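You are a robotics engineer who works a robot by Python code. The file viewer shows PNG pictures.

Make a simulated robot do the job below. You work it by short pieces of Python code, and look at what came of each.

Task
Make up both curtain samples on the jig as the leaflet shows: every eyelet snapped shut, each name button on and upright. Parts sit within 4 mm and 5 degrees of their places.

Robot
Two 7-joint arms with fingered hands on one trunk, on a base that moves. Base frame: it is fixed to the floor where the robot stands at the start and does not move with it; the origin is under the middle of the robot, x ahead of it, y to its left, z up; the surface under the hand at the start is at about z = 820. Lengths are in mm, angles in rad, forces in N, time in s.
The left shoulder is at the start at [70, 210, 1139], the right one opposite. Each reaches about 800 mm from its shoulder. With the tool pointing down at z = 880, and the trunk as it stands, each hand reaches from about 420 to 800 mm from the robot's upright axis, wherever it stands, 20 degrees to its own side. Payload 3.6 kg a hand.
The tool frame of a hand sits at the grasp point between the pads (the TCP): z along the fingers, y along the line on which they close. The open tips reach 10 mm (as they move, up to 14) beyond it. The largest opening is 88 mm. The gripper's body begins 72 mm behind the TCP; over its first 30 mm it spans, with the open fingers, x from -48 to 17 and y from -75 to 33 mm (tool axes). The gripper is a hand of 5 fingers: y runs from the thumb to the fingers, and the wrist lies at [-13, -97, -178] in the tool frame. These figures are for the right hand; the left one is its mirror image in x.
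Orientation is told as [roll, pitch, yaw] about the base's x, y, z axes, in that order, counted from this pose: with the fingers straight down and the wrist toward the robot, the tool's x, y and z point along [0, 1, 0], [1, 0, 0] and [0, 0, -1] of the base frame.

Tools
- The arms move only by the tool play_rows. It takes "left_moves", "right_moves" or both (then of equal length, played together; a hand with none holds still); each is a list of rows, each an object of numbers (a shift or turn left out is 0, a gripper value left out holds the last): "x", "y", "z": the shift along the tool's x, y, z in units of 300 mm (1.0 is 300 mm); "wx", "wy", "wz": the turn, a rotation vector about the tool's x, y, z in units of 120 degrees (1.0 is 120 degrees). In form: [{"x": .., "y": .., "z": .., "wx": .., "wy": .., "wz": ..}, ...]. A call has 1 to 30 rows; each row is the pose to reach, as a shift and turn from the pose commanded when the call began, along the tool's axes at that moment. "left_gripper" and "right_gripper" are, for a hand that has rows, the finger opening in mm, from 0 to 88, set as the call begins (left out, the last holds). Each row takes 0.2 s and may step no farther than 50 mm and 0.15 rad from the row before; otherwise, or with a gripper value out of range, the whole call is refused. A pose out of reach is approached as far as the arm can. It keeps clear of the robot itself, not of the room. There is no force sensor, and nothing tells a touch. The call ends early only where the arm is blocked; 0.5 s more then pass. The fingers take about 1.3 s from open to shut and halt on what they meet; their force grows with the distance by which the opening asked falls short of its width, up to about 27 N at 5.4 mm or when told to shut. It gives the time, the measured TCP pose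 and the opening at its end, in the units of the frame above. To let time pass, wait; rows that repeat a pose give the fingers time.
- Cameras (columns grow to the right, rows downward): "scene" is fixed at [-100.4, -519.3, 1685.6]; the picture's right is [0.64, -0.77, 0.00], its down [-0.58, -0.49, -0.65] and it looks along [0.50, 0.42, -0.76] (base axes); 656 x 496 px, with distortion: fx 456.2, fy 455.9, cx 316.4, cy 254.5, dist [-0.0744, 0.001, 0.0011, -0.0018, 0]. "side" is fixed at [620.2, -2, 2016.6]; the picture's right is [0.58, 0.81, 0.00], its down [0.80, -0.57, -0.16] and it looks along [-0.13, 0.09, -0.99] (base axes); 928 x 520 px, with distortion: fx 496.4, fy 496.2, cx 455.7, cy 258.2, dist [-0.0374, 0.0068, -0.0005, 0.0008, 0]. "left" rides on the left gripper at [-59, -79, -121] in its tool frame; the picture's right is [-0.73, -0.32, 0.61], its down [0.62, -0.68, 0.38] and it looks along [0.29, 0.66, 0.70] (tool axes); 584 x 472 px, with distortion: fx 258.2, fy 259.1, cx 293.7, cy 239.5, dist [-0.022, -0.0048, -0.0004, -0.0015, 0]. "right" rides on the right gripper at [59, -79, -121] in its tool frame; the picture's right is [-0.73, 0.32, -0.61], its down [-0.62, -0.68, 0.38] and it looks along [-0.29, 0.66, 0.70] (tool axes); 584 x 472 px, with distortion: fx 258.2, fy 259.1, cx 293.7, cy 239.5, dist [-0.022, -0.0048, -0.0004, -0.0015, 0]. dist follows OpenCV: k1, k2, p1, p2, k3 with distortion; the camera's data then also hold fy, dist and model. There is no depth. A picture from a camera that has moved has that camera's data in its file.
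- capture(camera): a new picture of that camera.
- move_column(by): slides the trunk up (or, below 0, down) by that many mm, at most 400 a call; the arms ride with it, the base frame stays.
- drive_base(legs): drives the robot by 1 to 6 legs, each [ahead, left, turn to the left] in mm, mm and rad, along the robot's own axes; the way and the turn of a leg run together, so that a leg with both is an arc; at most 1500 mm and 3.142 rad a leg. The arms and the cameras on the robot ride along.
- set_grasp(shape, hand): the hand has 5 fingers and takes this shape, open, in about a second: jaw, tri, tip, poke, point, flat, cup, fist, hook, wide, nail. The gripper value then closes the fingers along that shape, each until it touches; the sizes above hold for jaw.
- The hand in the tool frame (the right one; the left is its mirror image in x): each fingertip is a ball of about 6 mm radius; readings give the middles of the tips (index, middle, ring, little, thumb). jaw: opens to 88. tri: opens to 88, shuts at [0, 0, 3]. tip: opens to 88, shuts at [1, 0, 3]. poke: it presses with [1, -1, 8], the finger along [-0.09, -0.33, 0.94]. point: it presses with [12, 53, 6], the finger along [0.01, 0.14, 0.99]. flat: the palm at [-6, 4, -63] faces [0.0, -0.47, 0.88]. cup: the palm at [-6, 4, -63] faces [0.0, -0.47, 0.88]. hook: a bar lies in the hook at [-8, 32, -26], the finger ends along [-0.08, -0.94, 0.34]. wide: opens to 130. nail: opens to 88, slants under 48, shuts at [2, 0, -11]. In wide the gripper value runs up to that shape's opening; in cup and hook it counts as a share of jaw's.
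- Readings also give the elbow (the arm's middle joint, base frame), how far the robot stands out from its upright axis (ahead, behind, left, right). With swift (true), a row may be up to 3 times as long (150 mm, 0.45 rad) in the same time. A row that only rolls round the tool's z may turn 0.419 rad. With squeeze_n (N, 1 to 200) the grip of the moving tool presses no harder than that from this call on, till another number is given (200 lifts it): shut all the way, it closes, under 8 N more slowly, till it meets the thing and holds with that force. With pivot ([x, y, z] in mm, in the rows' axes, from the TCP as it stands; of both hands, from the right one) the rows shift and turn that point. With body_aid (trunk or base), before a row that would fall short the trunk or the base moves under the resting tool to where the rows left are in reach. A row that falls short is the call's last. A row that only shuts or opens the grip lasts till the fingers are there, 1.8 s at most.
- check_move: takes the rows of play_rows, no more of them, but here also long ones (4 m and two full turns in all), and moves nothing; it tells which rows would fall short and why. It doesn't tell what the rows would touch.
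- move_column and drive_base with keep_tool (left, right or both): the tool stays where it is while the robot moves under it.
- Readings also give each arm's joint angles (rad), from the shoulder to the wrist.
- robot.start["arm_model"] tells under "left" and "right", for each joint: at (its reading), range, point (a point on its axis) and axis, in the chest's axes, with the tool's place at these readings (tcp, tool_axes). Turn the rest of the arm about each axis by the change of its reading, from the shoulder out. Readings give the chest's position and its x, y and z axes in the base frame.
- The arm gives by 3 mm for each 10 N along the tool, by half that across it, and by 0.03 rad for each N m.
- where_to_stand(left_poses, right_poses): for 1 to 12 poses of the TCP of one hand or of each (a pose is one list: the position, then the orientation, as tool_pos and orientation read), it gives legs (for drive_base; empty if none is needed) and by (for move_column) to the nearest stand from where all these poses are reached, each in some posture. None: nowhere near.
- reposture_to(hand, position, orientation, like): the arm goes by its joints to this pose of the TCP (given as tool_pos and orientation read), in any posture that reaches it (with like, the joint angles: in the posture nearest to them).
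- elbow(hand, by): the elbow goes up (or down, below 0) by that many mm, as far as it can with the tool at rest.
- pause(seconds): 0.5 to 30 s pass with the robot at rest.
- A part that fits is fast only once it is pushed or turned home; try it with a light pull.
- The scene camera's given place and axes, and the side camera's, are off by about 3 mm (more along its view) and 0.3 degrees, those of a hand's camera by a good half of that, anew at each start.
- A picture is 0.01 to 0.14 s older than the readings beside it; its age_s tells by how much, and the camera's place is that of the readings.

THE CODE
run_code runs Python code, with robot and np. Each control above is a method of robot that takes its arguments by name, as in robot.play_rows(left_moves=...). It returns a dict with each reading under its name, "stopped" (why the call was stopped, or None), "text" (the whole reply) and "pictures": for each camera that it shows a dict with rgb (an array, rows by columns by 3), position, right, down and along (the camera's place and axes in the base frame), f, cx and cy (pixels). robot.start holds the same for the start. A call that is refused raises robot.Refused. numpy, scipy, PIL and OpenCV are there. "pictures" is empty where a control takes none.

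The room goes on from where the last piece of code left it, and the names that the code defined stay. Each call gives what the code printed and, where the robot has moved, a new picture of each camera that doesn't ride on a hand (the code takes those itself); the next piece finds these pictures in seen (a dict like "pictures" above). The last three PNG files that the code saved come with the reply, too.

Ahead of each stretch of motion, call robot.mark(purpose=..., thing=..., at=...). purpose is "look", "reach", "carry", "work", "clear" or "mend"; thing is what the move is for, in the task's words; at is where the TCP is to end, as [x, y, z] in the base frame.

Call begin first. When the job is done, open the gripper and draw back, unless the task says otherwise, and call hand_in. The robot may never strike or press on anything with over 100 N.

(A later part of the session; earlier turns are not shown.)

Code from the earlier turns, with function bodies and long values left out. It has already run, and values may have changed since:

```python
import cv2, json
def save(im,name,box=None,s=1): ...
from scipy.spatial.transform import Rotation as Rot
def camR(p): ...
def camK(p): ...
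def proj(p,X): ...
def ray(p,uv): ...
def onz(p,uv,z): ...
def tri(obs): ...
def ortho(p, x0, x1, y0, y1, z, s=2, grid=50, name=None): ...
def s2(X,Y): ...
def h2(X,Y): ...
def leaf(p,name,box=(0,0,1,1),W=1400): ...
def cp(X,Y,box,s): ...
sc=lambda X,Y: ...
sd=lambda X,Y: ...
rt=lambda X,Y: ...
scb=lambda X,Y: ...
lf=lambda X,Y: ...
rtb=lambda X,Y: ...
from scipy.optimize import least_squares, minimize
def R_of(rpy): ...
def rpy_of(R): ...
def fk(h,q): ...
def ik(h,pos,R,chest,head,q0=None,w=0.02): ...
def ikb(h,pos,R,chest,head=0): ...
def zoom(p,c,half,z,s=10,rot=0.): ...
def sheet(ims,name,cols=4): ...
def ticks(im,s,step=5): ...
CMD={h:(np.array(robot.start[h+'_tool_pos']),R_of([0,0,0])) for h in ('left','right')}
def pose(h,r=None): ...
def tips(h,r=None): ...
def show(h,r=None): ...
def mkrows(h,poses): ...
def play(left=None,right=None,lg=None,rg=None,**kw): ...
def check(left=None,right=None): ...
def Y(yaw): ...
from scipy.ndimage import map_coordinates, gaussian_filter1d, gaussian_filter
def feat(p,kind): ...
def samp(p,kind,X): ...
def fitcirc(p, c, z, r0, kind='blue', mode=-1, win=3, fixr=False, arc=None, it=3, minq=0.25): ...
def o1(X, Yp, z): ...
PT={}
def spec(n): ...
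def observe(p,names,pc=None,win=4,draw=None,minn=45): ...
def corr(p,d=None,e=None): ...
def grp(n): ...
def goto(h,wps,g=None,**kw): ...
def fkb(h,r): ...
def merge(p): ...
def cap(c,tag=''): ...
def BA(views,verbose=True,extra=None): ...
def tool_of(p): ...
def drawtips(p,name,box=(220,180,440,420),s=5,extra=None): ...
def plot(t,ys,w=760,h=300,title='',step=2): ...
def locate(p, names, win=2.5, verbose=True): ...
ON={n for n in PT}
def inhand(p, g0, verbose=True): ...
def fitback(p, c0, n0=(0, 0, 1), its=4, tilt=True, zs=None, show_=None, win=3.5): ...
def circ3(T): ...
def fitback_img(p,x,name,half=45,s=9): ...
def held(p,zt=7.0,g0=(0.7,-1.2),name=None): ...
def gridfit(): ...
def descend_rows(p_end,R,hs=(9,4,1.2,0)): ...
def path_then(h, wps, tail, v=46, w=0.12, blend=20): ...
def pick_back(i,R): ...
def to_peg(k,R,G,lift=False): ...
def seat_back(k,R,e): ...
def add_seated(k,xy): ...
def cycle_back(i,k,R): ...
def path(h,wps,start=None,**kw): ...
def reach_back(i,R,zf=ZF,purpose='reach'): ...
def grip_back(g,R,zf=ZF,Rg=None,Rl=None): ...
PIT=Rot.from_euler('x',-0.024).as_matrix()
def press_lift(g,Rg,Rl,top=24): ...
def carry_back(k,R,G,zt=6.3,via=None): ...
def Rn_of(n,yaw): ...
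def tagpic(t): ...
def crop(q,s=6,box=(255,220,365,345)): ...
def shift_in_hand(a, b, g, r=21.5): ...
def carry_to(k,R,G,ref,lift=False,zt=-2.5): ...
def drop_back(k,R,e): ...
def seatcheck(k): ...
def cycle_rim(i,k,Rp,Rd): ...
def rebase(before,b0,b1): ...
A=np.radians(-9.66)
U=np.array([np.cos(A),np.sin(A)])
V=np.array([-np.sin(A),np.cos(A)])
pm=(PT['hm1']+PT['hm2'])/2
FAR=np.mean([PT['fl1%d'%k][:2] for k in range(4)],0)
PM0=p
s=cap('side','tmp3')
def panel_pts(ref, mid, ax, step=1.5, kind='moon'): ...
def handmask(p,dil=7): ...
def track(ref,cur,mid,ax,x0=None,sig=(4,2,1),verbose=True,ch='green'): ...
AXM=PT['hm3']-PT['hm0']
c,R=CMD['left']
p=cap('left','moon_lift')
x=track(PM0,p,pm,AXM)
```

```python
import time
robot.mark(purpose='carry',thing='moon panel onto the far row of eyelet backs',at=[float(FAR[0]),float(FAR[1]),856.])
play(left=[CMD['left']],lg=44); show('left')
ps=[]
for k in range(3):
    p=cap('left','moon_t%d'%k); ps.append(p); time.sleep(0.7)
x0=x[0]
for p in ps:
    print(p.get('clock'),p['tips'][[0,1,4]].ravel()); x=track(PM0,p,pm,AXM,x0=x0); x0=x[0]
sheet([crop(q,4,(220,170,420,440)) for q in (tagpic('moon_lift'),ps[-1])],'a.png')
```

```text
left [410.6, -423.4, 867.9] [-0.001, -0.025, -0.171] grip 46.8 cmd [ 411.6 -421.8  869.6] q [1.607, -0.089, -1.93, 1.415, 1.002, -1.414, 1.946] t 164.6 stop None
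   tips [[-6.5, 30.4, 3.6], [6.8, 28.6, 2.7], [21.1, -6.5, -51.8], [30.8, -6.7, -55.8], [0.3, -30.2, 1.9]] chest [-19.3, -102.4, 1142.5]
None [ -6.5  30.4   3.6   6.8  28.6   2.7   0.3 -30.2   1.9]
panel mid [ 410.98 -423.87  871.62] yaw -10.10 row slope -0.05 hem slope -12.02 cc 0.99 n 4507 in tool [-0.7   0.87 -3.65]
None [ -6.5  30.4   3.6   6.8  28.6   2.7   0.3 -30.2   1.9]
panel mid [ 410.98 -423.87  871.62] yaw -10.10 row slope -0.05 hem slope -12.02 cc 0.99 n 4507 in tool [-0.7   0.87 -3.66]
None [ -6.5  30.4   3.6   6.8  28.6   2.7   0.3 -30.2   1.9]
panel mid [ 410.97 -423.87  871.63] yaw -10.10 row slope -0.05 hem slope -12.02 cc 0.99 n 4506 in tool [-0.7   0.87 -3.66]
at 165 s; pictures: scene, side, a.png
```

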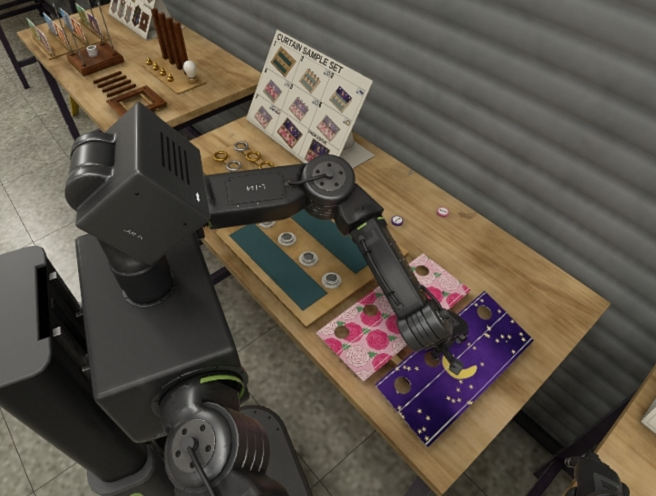

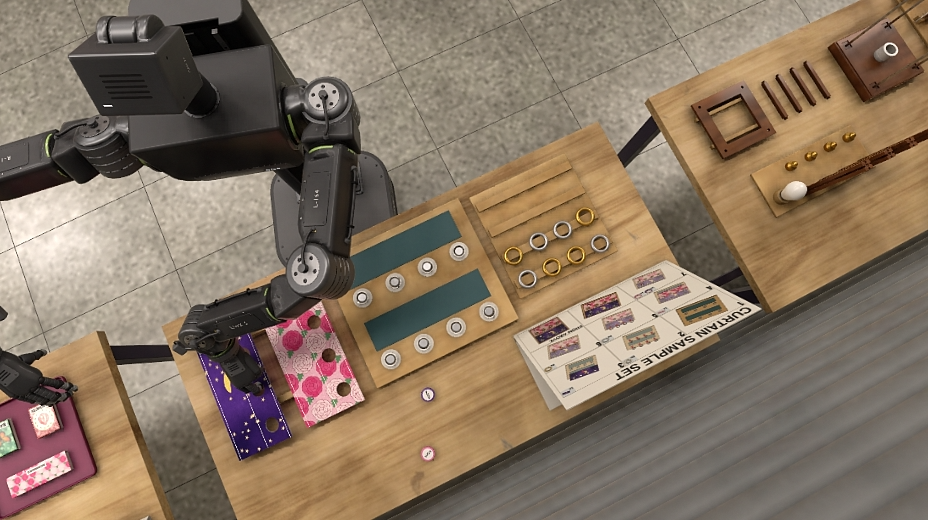

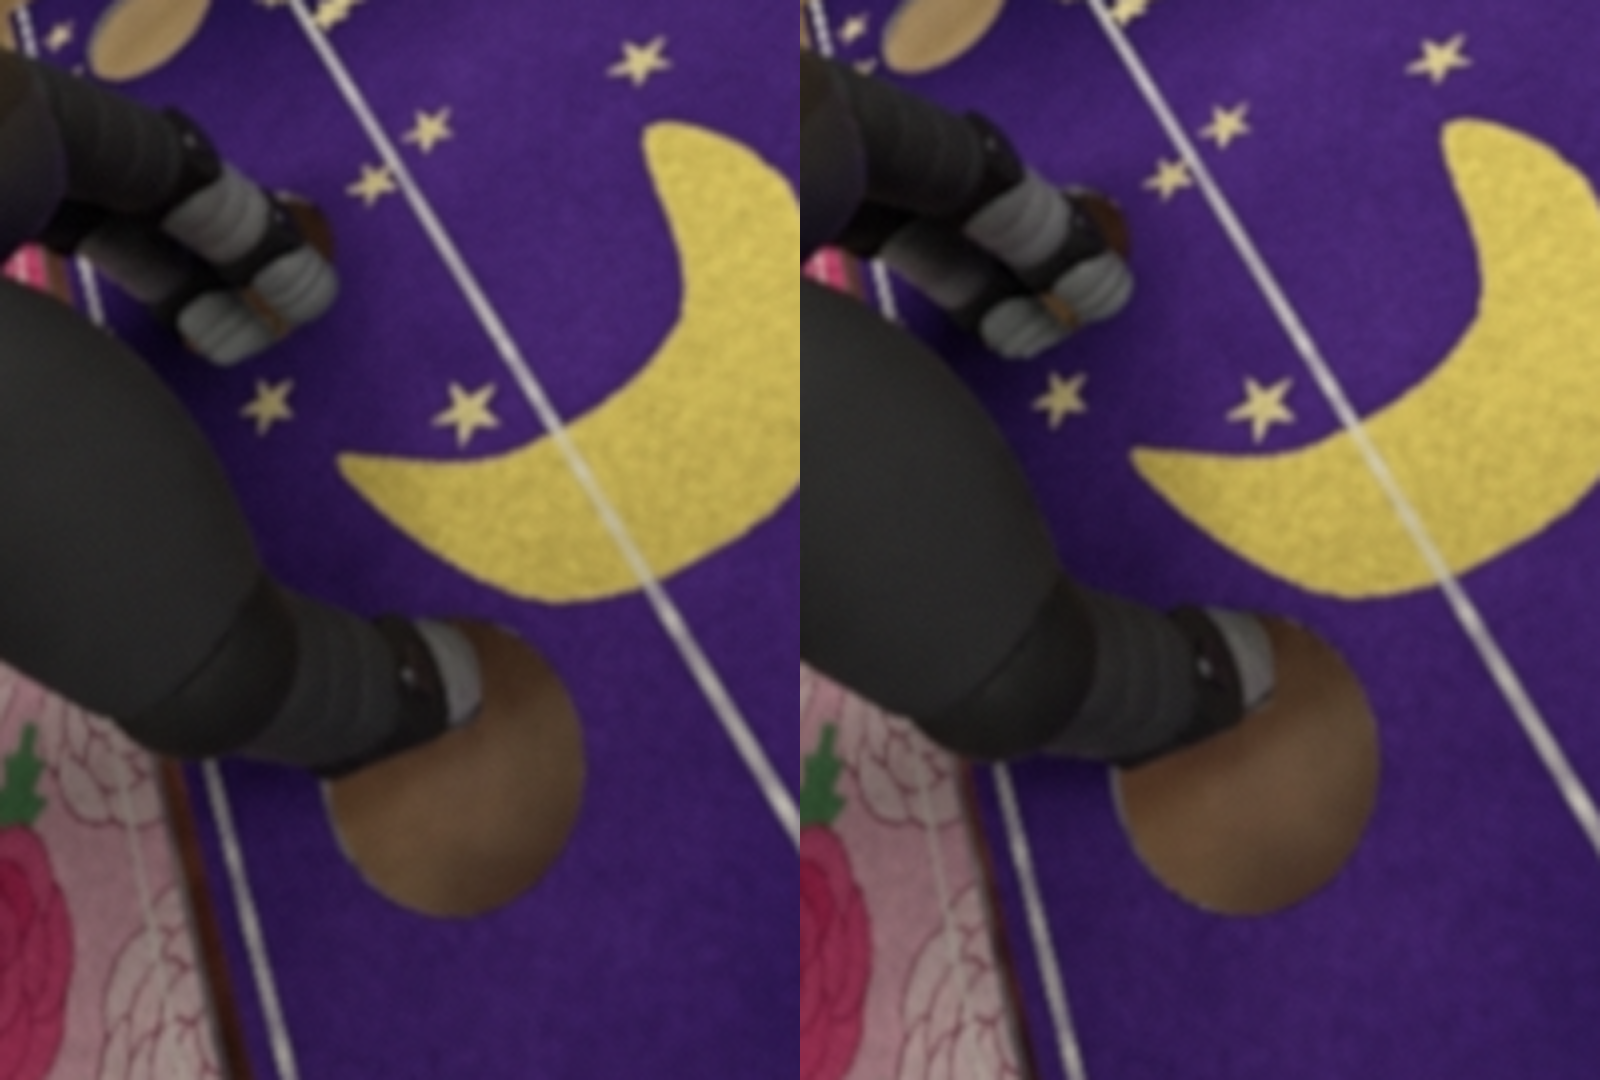

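```python
c,R=CMD['left']
play(left=[(c+[0,0,h],R) for h in (3,7,9)]); show('left')
p=cap('left','moon_lift2'); x0=x[0].copy(); x0[2]+=9; x=track(PM0,p,pm,AXM,x0=x0)
sheet([crop(q,4,(220,170,420,440)) for q in (ps[-1],p)],'a.png')
```

```text
left [410.7, -423.7, 877.9] [-0.001, -0.025, -0.171] grip 45.5 cmd [ 411.6 -421.8  878.6] q [1.611, -0.089, -1.93, 1.417, 1.004, -1.414, 1.946] t 165.6 stop None
   tips [[-6.8, 29.3, 3.8], [6.8, 28.2, 3.5], [21.3, -5.5, -54.4], [30.7, -5.1, -59.1], [-0.5, -28.7, 2.3]] chest [-18.9, -102.4, 1150.0]
panel mid [ 411.77 -425.45  882.21] yaw -10.30 row slope -0.16 hem slope -17.74 cc 0.98 n 4506 in tool [-1.32  1.41 -4.2 ]
at 166 s; pictures: scene, side, a.png
```

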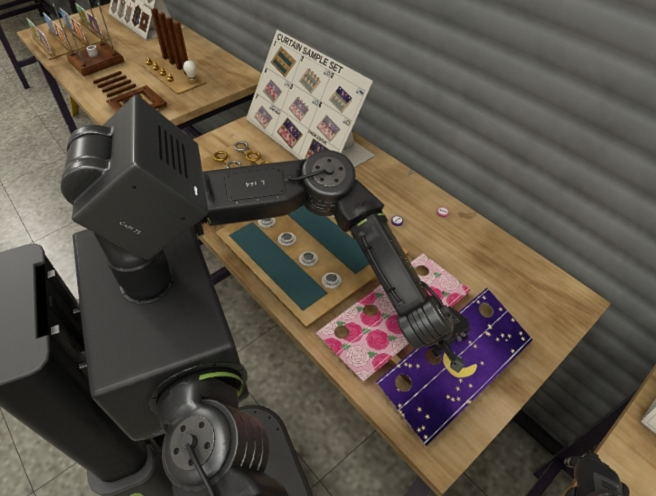

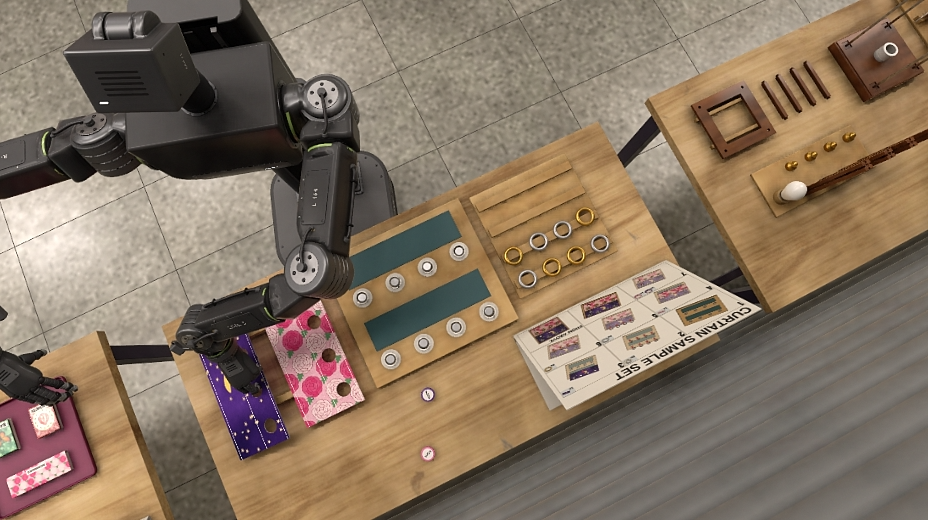

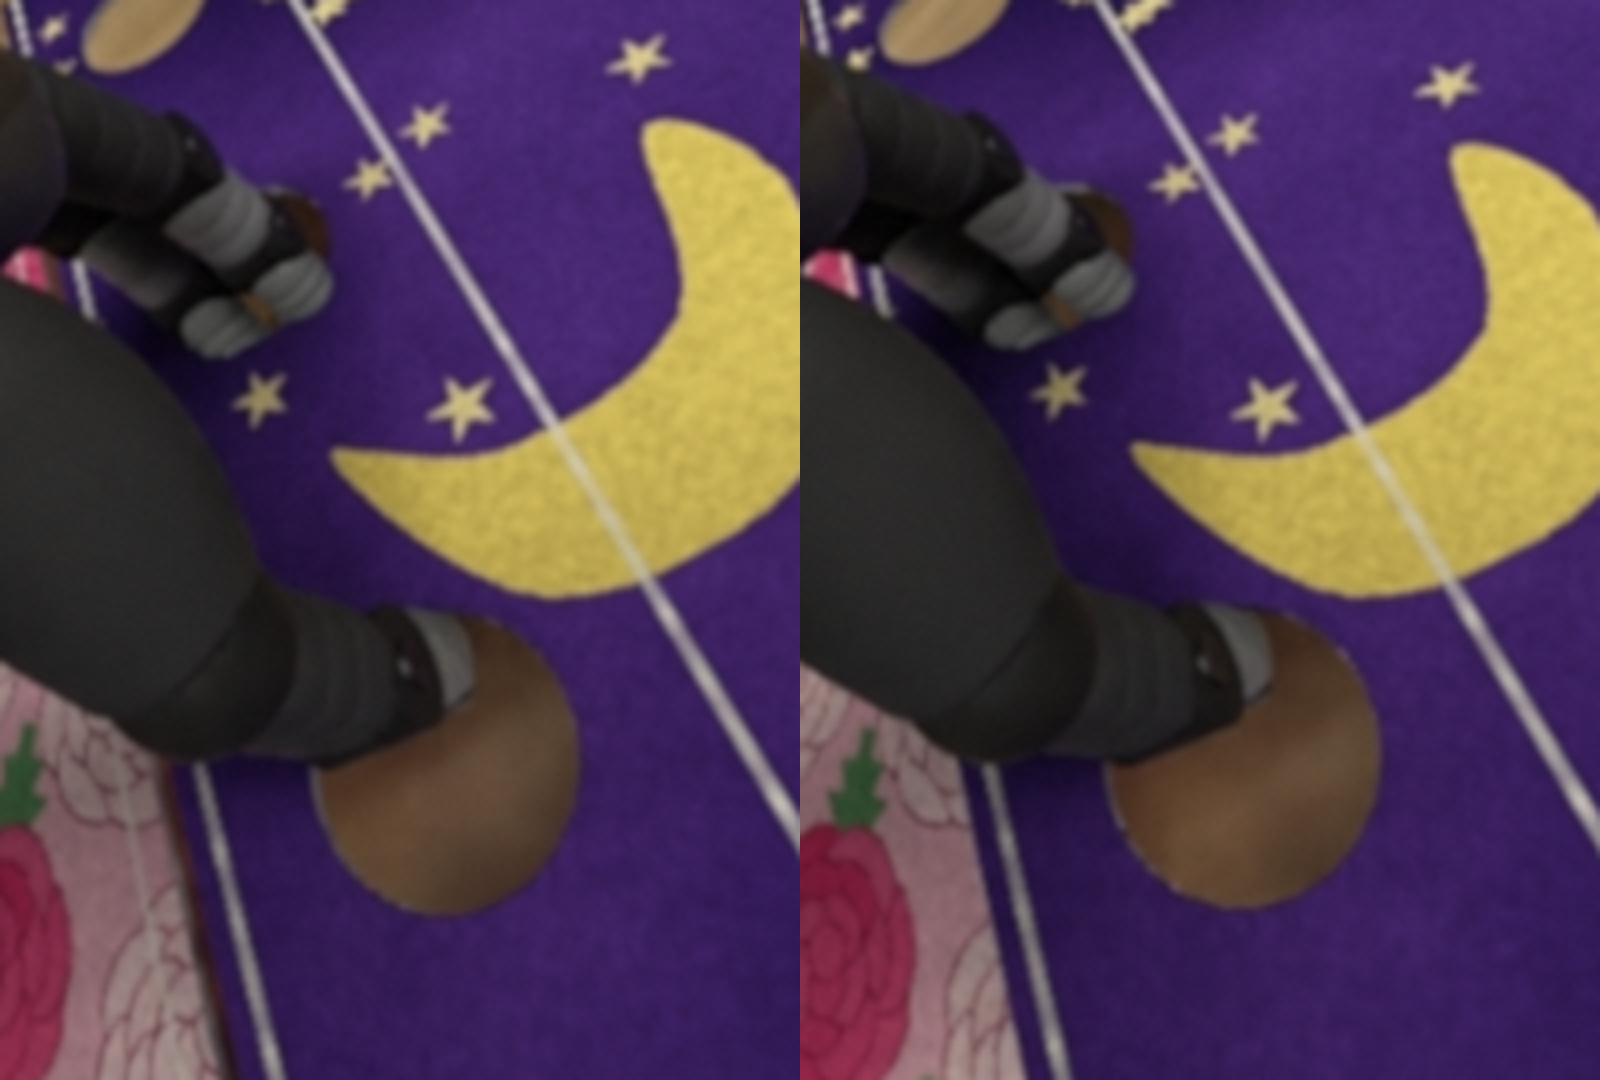

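```python
c,R=CMD['left']
tg=np.array([411.0,-421.3,839.0])
robot.mark(purpose='mend',thing='moon panel: deeper hold through its holes',at=[float(v) for v in tg])
play(left=[(np.r_[c[:2]+(tg[:2]-c[:2])*min(1,(k+1)/3),z],R) for k,z in enumerate((872,863,855,849,844,840.5,839))]); show('left')
p=cap('left','moon_deep'); x=track(PM0,p,pm,AXM,x0=np.r_[pm+[2,-1,0],0,0,0])
sheet([crop(q,4,(220,170,420,440)) for q in (PM0,p)],'a.png')
```

```text
left [410.0, -419.9, 838.6] [-0.001, -0.025, -0.171] grip 40.3 cmd [ 411.  -421.3  839. ] q [1.506, -0.091, -1.937, 1.377, 0.908, -1.401, 1.953] t 167.6 stop None
   tips [[-7.2, 26.8, 3.8], [6.6, 26.1, 2.3], [21.1, -4.9, -49.8], [29.8, -6.0, -54.8], [0.7, -26.4, 1.6]] chest [-18.7, -101.9, 1148.7]
panel mid [ 412.27 -421.35  852.99] yaw -10.52 row slope 0.02 hem slope 0.02 cc 1.00 n 4471 in tool [ -1.15   1.92 -13.74]
at 168 s; pictures: scene, side, a.png
```

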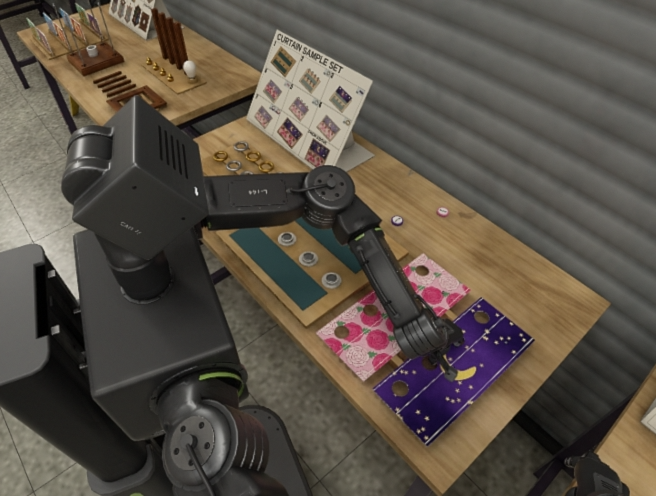

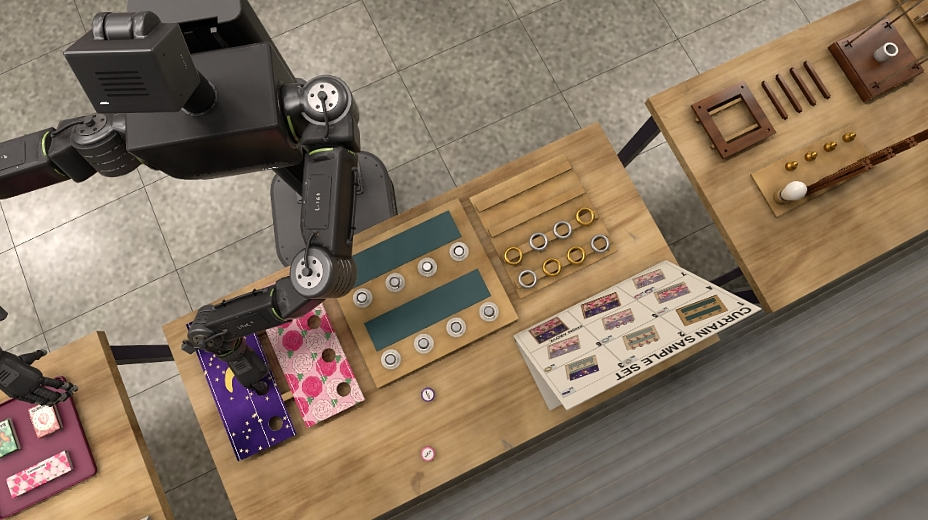

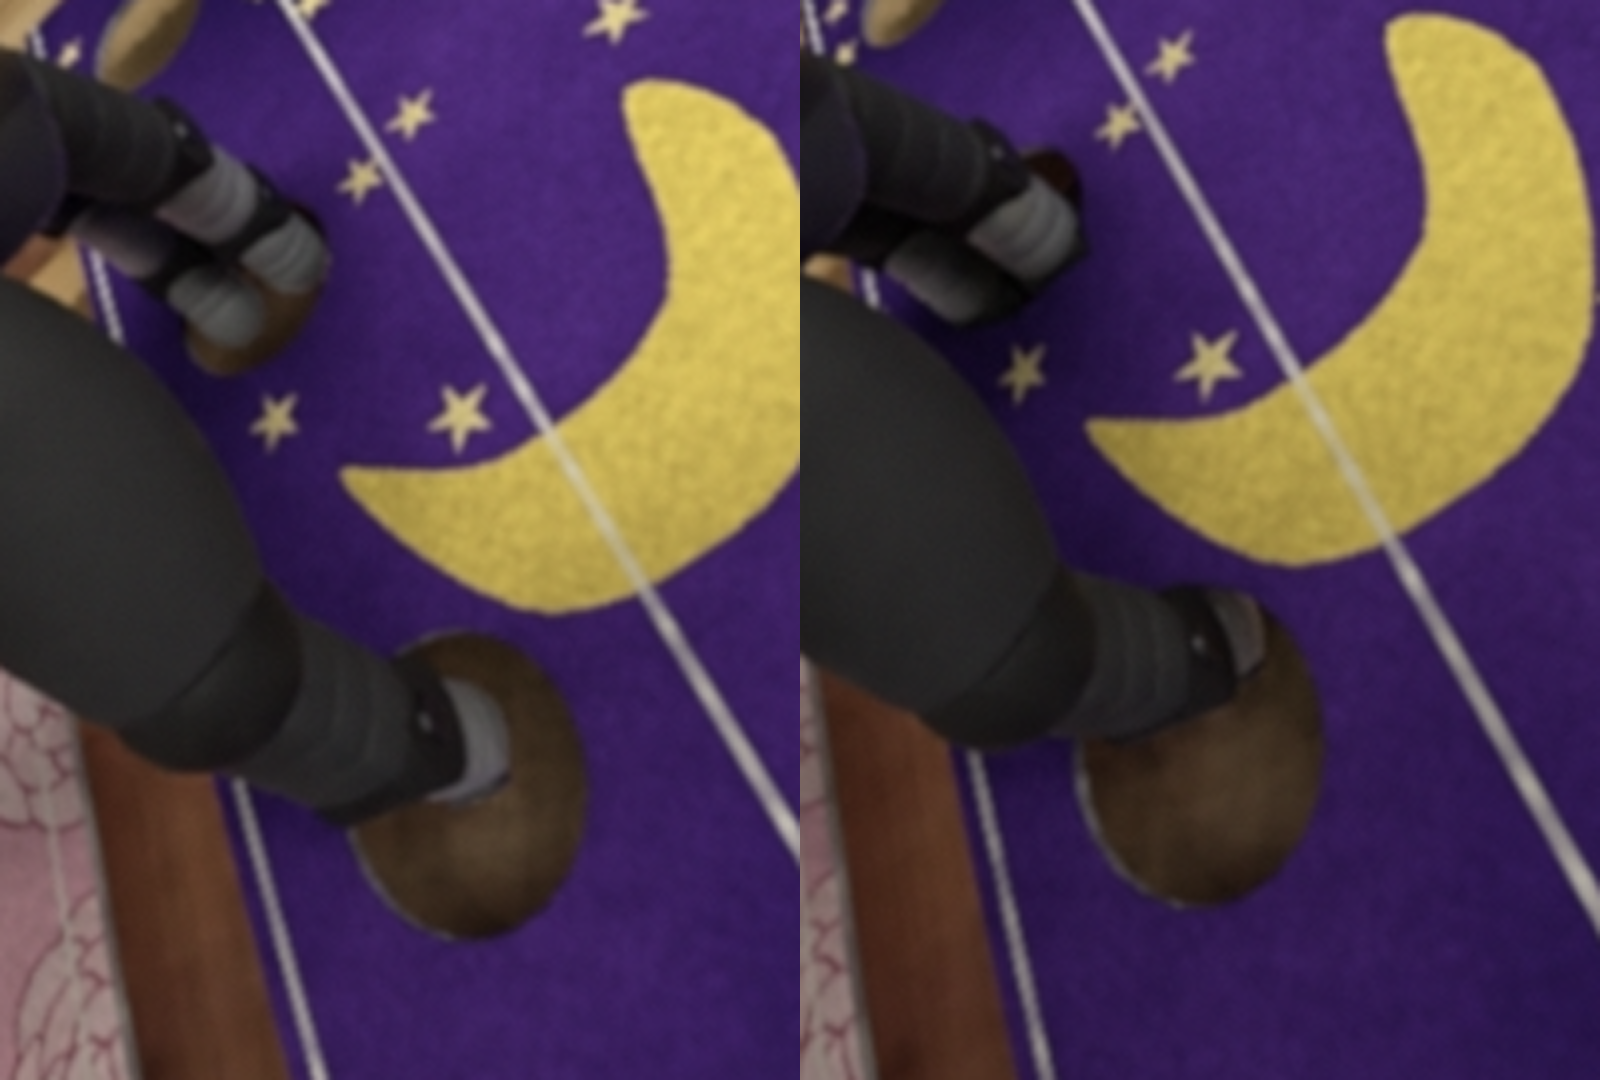

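```python
robot.mark(purpose='carry',thing='moon panel onto the far row of eyelet backs',at=[float(FAR[0]),float(FAR[1]),856.])
play(left=[CMD['left']],lg=28); show('left')
p1=cap('left','moon_deepgrip'); x=track(PM0,p1,pm,AXM,x0=x[0])
c,R=CMD['left']
play(left=[(c+[0,0,h],R) for h in (3,9,16,22,25)]); show('left')
p=cap('left','moon_lift3')
best=None
for tl in (0,7,15):
    x0=x[0].copy(); x0[2]+=25; x0[3:]=(Rot.from_rotvec(AXM/np.linalg.norm(AXM)*np.radians(tl))*Rot.from_rotvec(x0[3:])).as_rotvec()
    y=track(PM0,p,pm,AXM,x0=x0,verbose=False)
    if best is None or y[3]>best[3]: best=y
x=track(PM0,p,pm,AXM,x0=best[0],sig=(1,))
sheet([crop(q,4,(220,170,420,440)) for q in (p1,p)],'a.png')
```

```text
left [409.9, -420.3, 838.5] [-0.001, -0.025, -0.171] grip 36.4 cmd [ 411.  -421.3  839. ] q [1.506, -0.093, -1.937, 1.375, 0.908, -1.401, 1.953] t 168.5 stop None
   tips [[-7.1, 25.5, 2.3], [8.4, 20.4, 1.9], [20.9, -5.0, -51.9], [29.5, -4.9, -57.1], [0.1, -23.6, 1.7]] chest [-18.7, -101.8, 1148.7]
panel mid [ 412.93 -421.33  854.1 ] yaw -11.91 row slope -0.51 hem slope -0.18 cc 1.00 n 4456 in tool [ -0.62   2.66 -14.91]
left [411.3, -420.3, 862.1] [0.0, -0.025, -0.171] grip 34.6 cmd [ 411.  -421.3  864. ] q [1.56, -0.082, -1.916, 1.408, 0.953, -1.424, 1.941] t 170.0 stop None
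   tips [[-7.1, 25.5, 2.3], [6.7, 20.0, 2.1], [21.2, -3.9, -55.8], [30.9, -3.8, -58.9], [-0.5, -24.3, 3.1]] chest [-18.6, -101.9, 1148.7]
panel mid [ 412.93 -423.79  878.42] yaw -11.74 row slope -0.16 hem slope -15.35 cc 0.99 n 4465 in tool [ -2.     2.4  -15.44]
at 170 s; pictures: scene, side, a.png
```

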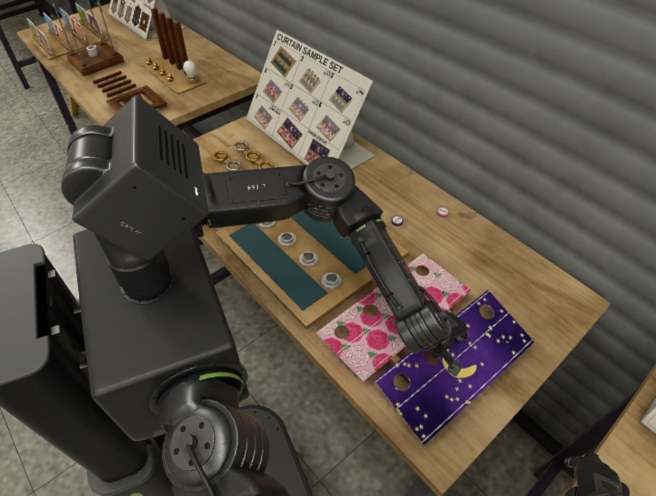

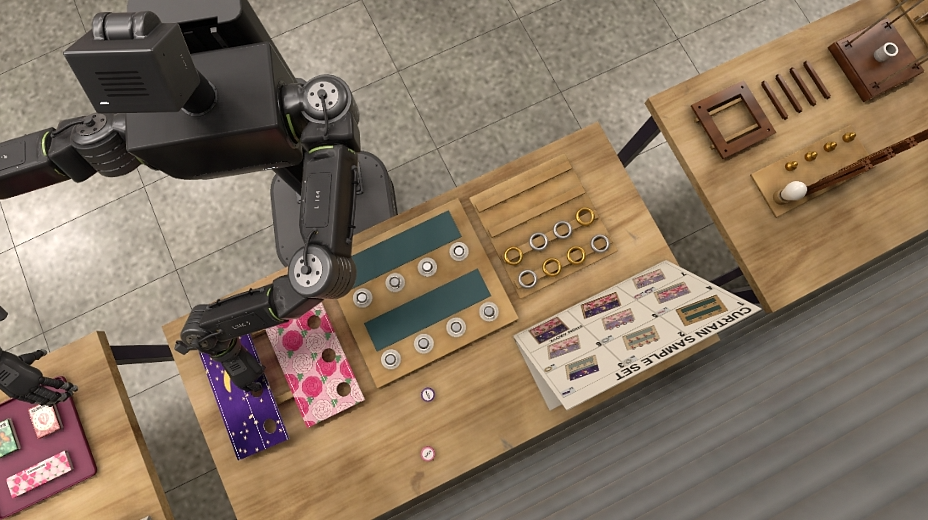

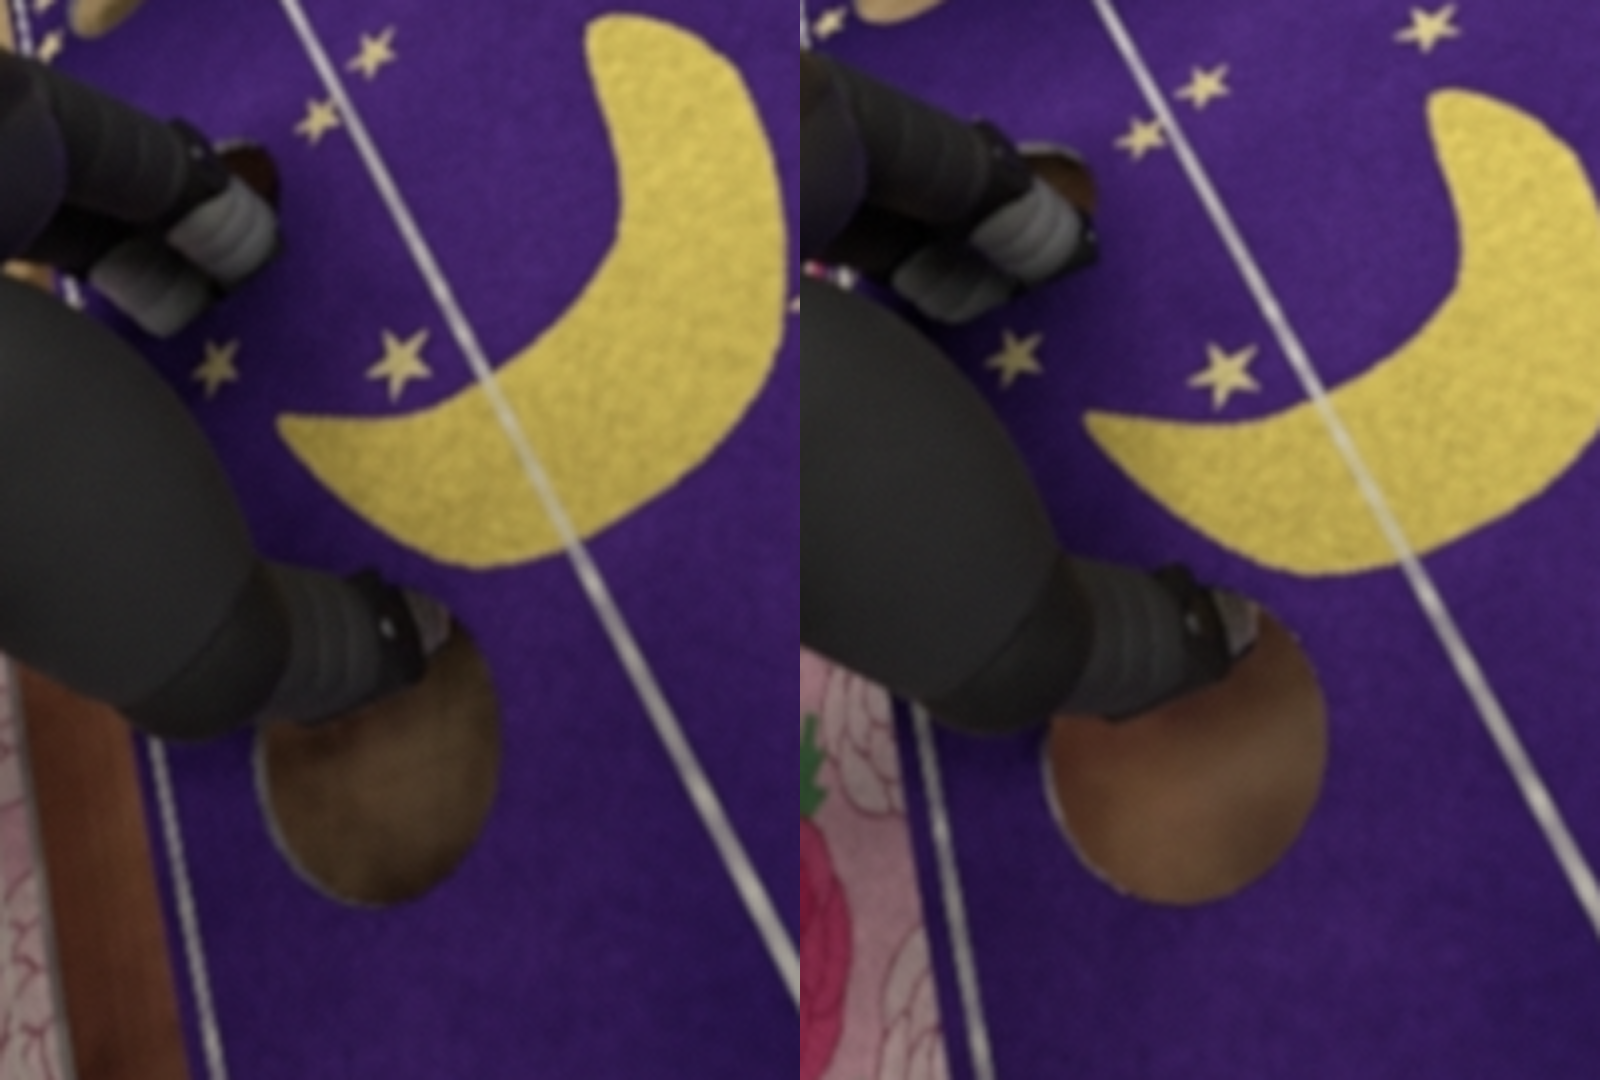

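```python
def track_tilt(ref,p,mid,ax,g,tilts,yaw=None):
    # start guesses: hole midpoint at g in the tool, several tilts about the row
    t,R=tool_of(p); t0,R0=tool_of(ref); Rr=Rot.from_matrix(R@R0.T); best=None; axn=ax/np.linalg.norm(ax)
    for tl in tilts:
        rv=(Rr*Rot.from_rotvec([0,0,np.radians(yaw or 0)])*Rot.from_rotvec(axn*np.radians(tl))).as_rotvec()
        try: y=track(ref,p,mid,ax,x0=np.r_[t+R@np.array(g),rv],verbose=False,sig=(5,2.5))
        except Exception as e: continue
        if best is None or y[3]>best[3]: best=y
        if y[3]>0.95: break
    return track(ref,p,mid,ax,x0=best[0],sig=(2,1))
c,R=CMD['left']
play(left=[(c+[0,0,h],R) for h in (4,12,20,27,30)]); show('left')
p=cap('left','moon_lift4'); x=track_tilt(PM0,p,pm,AXM,(-2,2.4,-15.5),(32,25,18),yaw=-2)
save(p['rgb'],'a.png',None,2)
```

```text
left [410.8, -421.9, 893.8] [0.0, -0.025, -0.171] grip 34.5 cmd [ 411.  -421.3  894. ] q [1.665, -0.084, -1.936, 1.442, 1.054, -1.412, 1.948] t 171.4 stop None
   tips [[-7.1, 25.5, 2.3], [6.7, 20.0, 2.1], [21.2, -3.9, -55.8], [30.9, -3.8, -58.9], [-0.1, -22.6, 3.3]] chest [-17.2, -102.6, 1149.9]
panel mid [ 412.97 -424.23  909.34] yaw -11.66 row slope -0.08 hem slope -16.50 cc 0.99 n 4422 in tool [ -2.04   2.41 -15.51]
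at 171 s; pictures: scene, side, a.png
```

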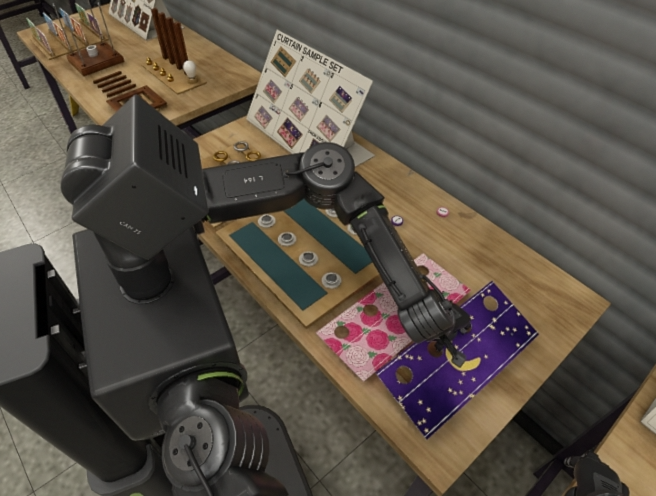

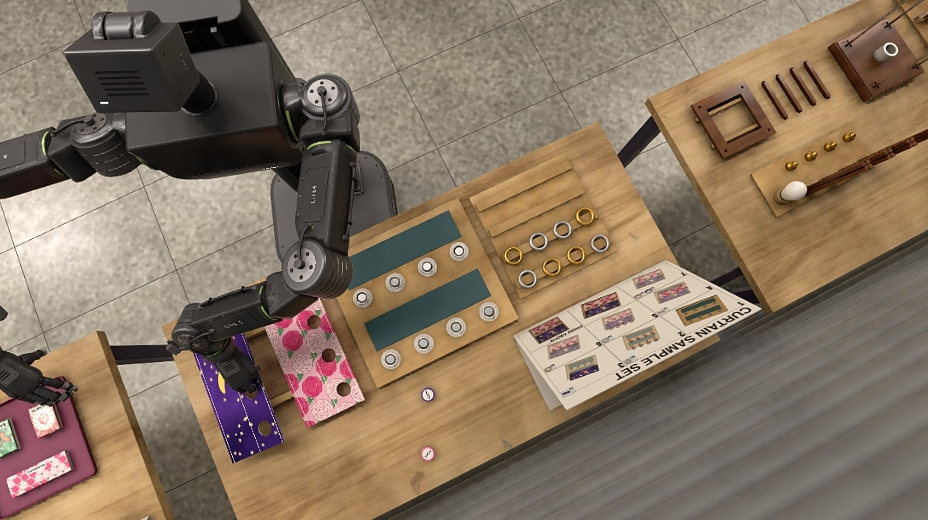

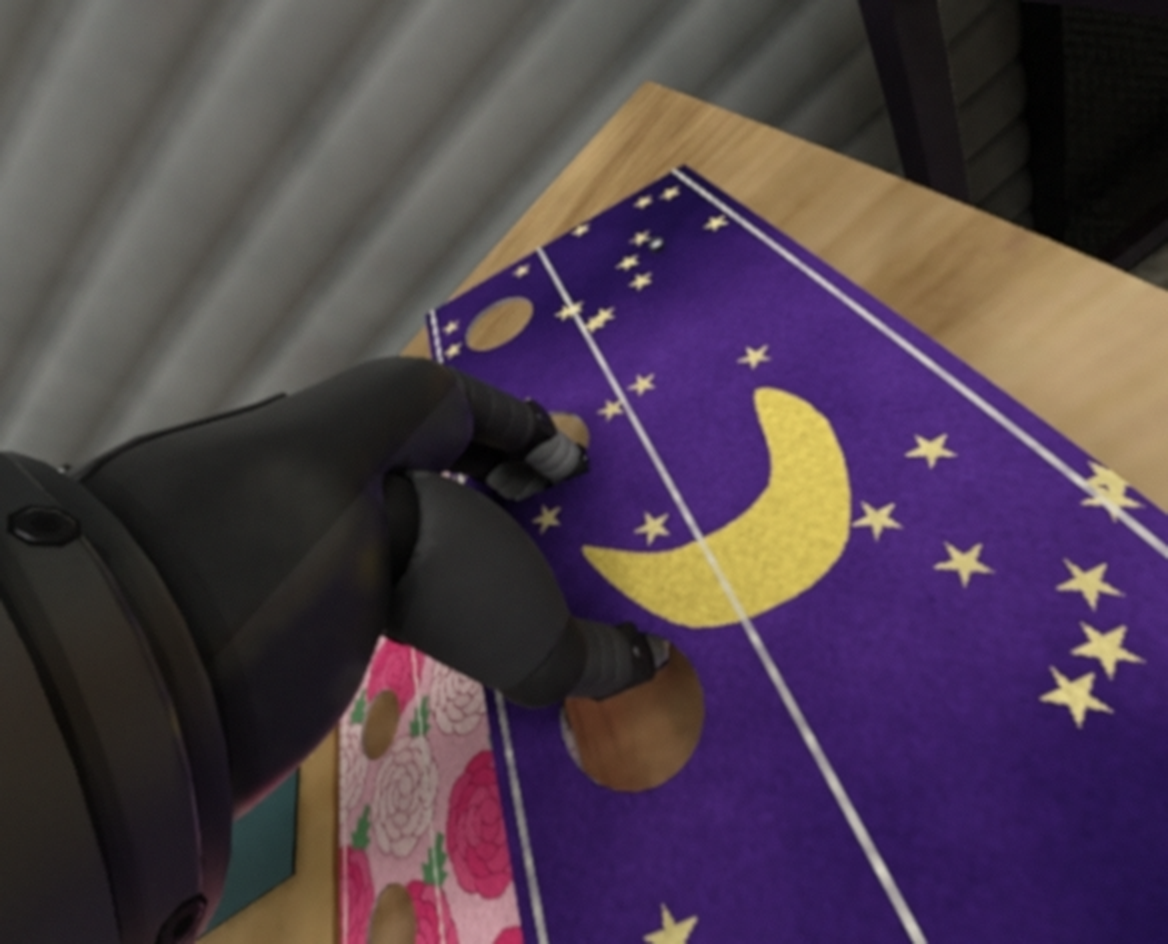

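```python
U3=np.r_[U[:2],0]; V3=np.r_[V[:2],0]; print(U3,V3)
GM=np.array([-2.04,2.41,-15.5]); RDM=Y(A-np.pi/2+np.radians(2.0))@PIT
hv=np.r_[FAR-4.2*U3[:2],0]-RDM@GM*[1,1,0]; hv[2]=866
c,R=CMD['left']
ps=path('left',[(np.array([520,-250,897.]),Y(-0.95)@PIT),(np.r_[hv[:2],888],RDM),(hv,RDM)],v=32,w=0.11,blend=18)
print(len(ps),hv); 
for q in ps: print(q[0],rpy_of(q[1]))
check(left=ps)
```

```text
[ 0.99 -0.17  0.  ] [0.17 0.99 0.  ]
17 [590.39 -23.29 866.  ]
[ 417.09 -411.72  894.17] [ 0.   -0.02 -0.21]
[ 429.28 -392.57  894.5 ] [ 0.   -0.02 -0.3 ]
[ 444.51 -368.64  894.92] [ 0.   -0.02 -0.41]
[ 459.74 -344.7   895.34] [-0.   -0.02 -0.52]
[ 474.97 -320.76  895.76] [ 0.   -0.02 -0.63]
[ 490.21 -296.82  896.18] [-0.   -0.02 -0.74]
[ 505.44 -272.89  896.6 ] [-0.   -0.02 -0.85]
[ 520.04 -247.84  896.8 ] [ 0.   -0.02 -0.95]
[ 530.02 -217.74  895.72] [ 0.   -0.02 -1.06]
[ 539.43 -187.43  894.52] [ 0.   -0.02 -1.16]
[ 548.84 -157.11  893.31] [ 0.   -0.02 -1.26]
[ 558.25 -126.79  892.11] [ 0.   -0.02 -1.36]
[567.66 -96.48 890.91] [ 0.   -0.02 -1.46]
[577.08 -66.16 889.7 ] [ 0.   -0.02 -1.56]
[586.49 -35.85 888.5 ] [ 0.   -0.02 -1.66]
[590.39 -23.29 876.59] [ 0.   -0.02 -1.7 ]
[590.39 -23.29 866.  ] [ 0.   -0.02 -1.7 ]
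every row is in reach
left fingertips at the last pose, as now bent (base frame): [[579.0, -48.0, 863.0], [594.0, -45.0, 864.0], [611.0, -22.0, 920.0], [621.0, -23.0, 924.0], [593.0, -2.0, 862.0]]
at 171 s; pictures: scene, side
```

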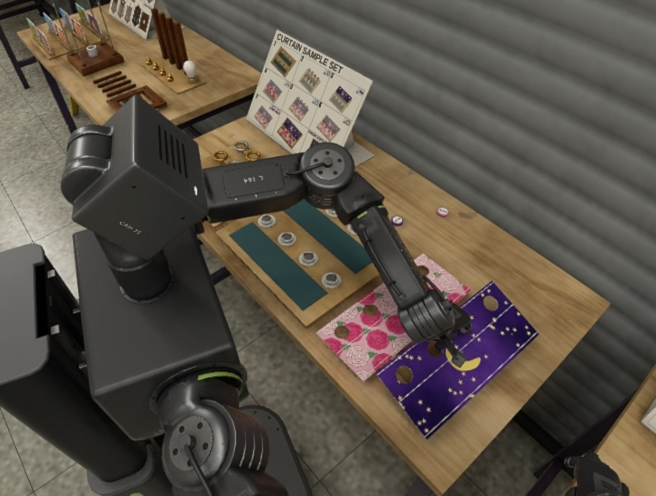

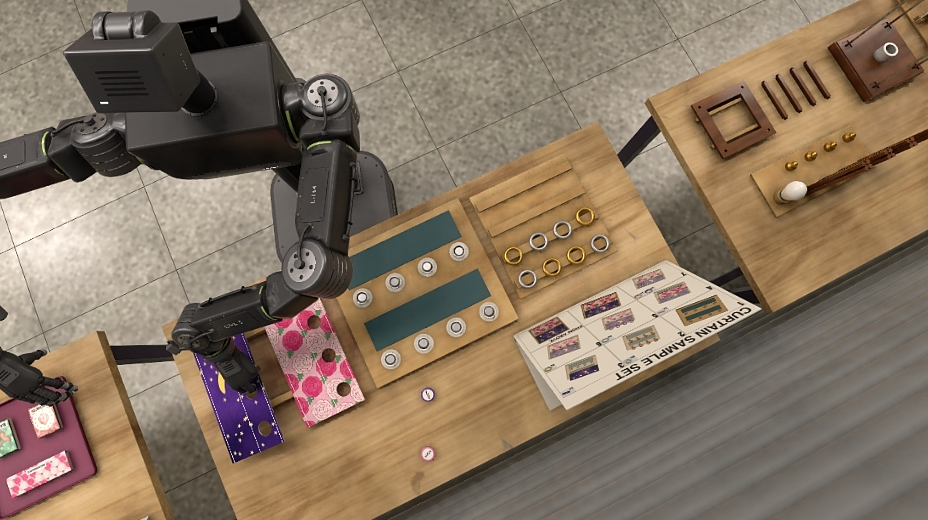

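```python
ps=path('left',[(np.array([520,-250,897.]),Y(-0.98)@PIT),(np.r_[hv[:2],878],RDM)],v=32,w=0.11,blend=60)+[(hv+[0,0,4],RDM),(hv,RDM)]
robot.mark(purpose='carry',thing='moon panel onto the far row of eyelet backs',at=[float(hv[0]),float(hv[1]),855.])
play(left=ps); show('left')
p=cap('left','moon_hov'); locate(p,[n for n in ON if n not in('fl10','fl11','fl12','fl13','ba10','ba11','ba12','ba13')])
x=track_tilt(PM0,p,pm,AXM,GM,(17,22,28),yaw=-2)
print('err U,V',(x[0][:2]-FAR)@U3[:2],(x[0][:2]-FAR)@V3[:2])
save(p['rgb'],'a.png',None,2)
```

```text
left [590.1, -23.3, 866.2] [-0.003, -0.027, -1.703] grip 34.4 cmd [590.4 -23.3 866. ] q [1.471, 1.164, -1.787, 1.421, 2.258, -0.969, -1.299] t 176.2 stop None
   tips [[-7.1, 25.5, 2.3], [6.7, 20.0, 2.1], [21.2, -3.9, -55.8], [30.9, -3.8, -58.9], [-0.7, -23.8, 1.7]] chest [-18.3, -99.7, 1152.0]
loc 7 ['hr2', 'ba17', 'fl16', 'ba16', 'fl17', 'hr1', 'hr3'] rms 0.18 e [ 0.54 -0.35 -0.36  1.93  0.28  1.64] tool [591.18 -23.83 865.74] off [ 0.79 -0.54 -0.26] rpy [   -2.78   -24.85 -1701.93]
panel mid [589.17 -25.7  881.86] yaw -99.79 row slope -0.62 hem slope -19.10 cc 0.98 n 4450 in tool [ -1.79   2.51 -16.06]
err U,V -3.0300875499053617 -0.4688024484920516
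at 176 s; pictures: scene, side, a.png
```

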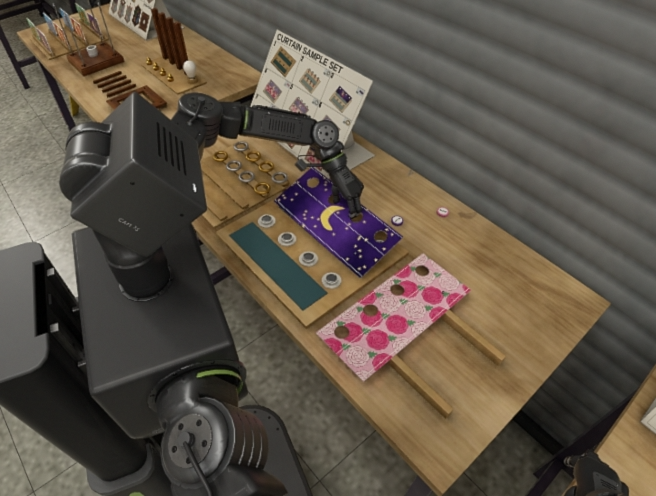

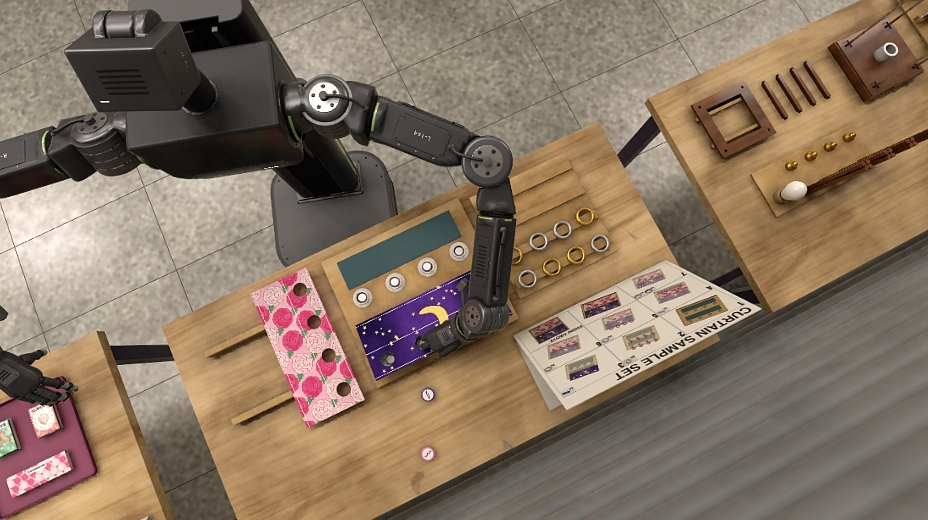

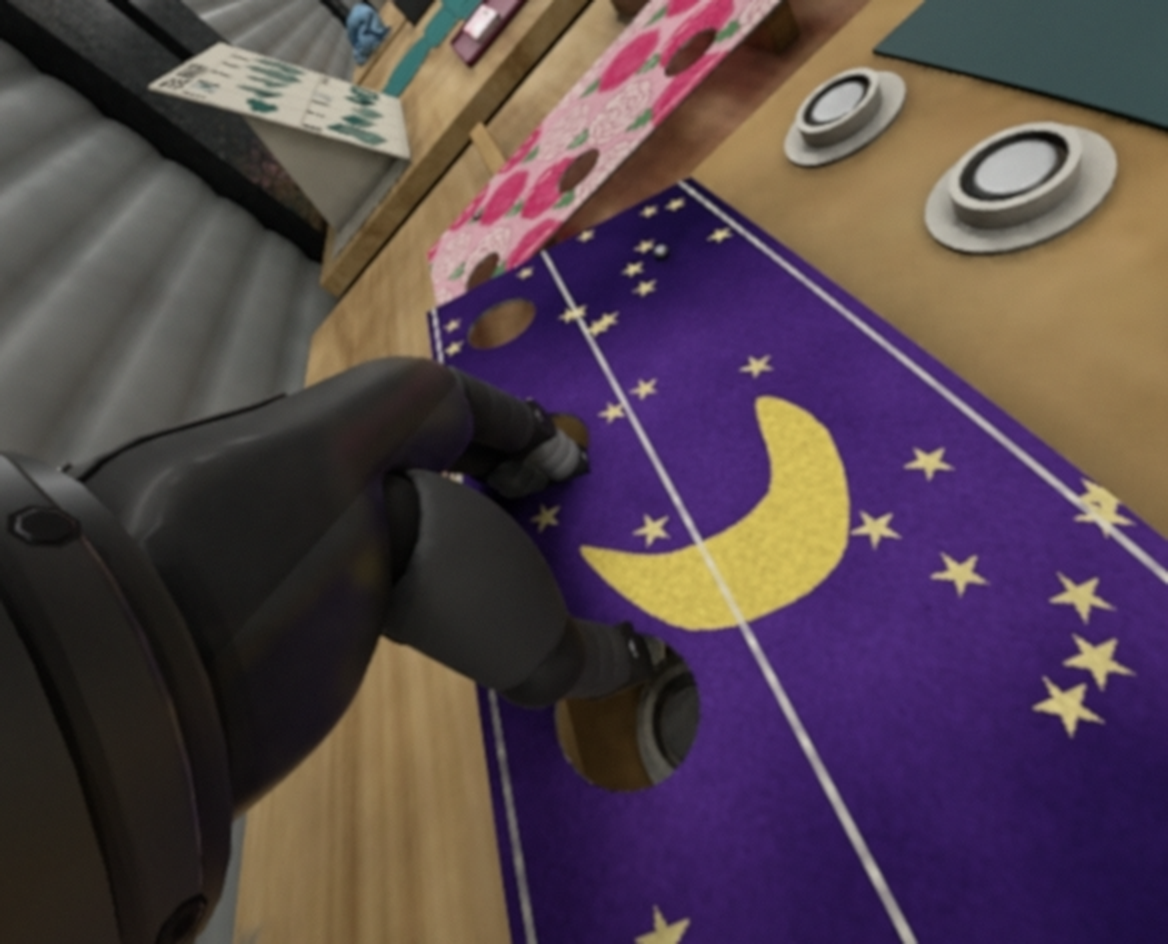

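```python
c,R=CMD['left']
play(left=[(c-2.3*U3+[0,0,-4],R),(c-2.6*U3+[0,0,-8],R),(c-1.6*U3+[0,0,-10.5],R)])
RF=Y(A-np.pi/2+np.radians(0.5))@PIT
fin=np.r_[FAR-1.2*U3[:2]+0.6*V3[:2]-[0.6,-0.4],855.3]
c,R=CMD['left']
play(left=path('left',[(fin,RF)],n=3),lg=49); show('left')
p=cap('left','moon_low'); locate(p,[n for n in ON if n not in('fl10','fl11','fl12','fl13','ba10','ba11','ba12','ba13')])
x=track_tilt(PM0,p,pm,AXM,(0,0.5,-3),(10,14,6),yaw=-0.5)
print('err U,V',(x[0][:2]-FAR)@U3[:2],(x[0][:2]-FAR)@V3[:2])
save(p['rgb'],'a.png',None,2)
```

```text
left [591.2, -27.0, 855.9] [-0.004, -0.026, -1.729] grip 47.4 cmd [590.6 -24.5 855.3] q [1.473, 1.138, -1.826, 1.389, 2.297, -0.963, -1.356] t 178.5 stop None
   tips [[-7.3, 33.6, 2.4], [6.5, 30.5, 3.0], [21.1, -4.8, -49.3], [31.5, -5.7, -54.5], [1.0, -29.0, 2.4]] chest [-18.6, -101.2, 1152.5]
loc 7 ['hr2', 'ba17', 'fl16', 'ba16', 'fl17', 'hr1', 'hr3'] rms 0.13 e [-0.19  0.29 -0.43  1.28  0.53 -0.36] tool [590.46 -26.66 855.39] off [-0.09 -2.11  0.09] rpy [   -4.25   -24.31 -1730.13]
panel mid [588.07 -29.56 862.97] yaw -100.77 row slope -0.31 hem slope -11.75 cc 0.98 n 4488 in tool [-1.94  3.42 -7.49]
err U,V -3.4679792728313354 -4.461795109197338
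at 179 s; pictures: scene, side, a.png
```

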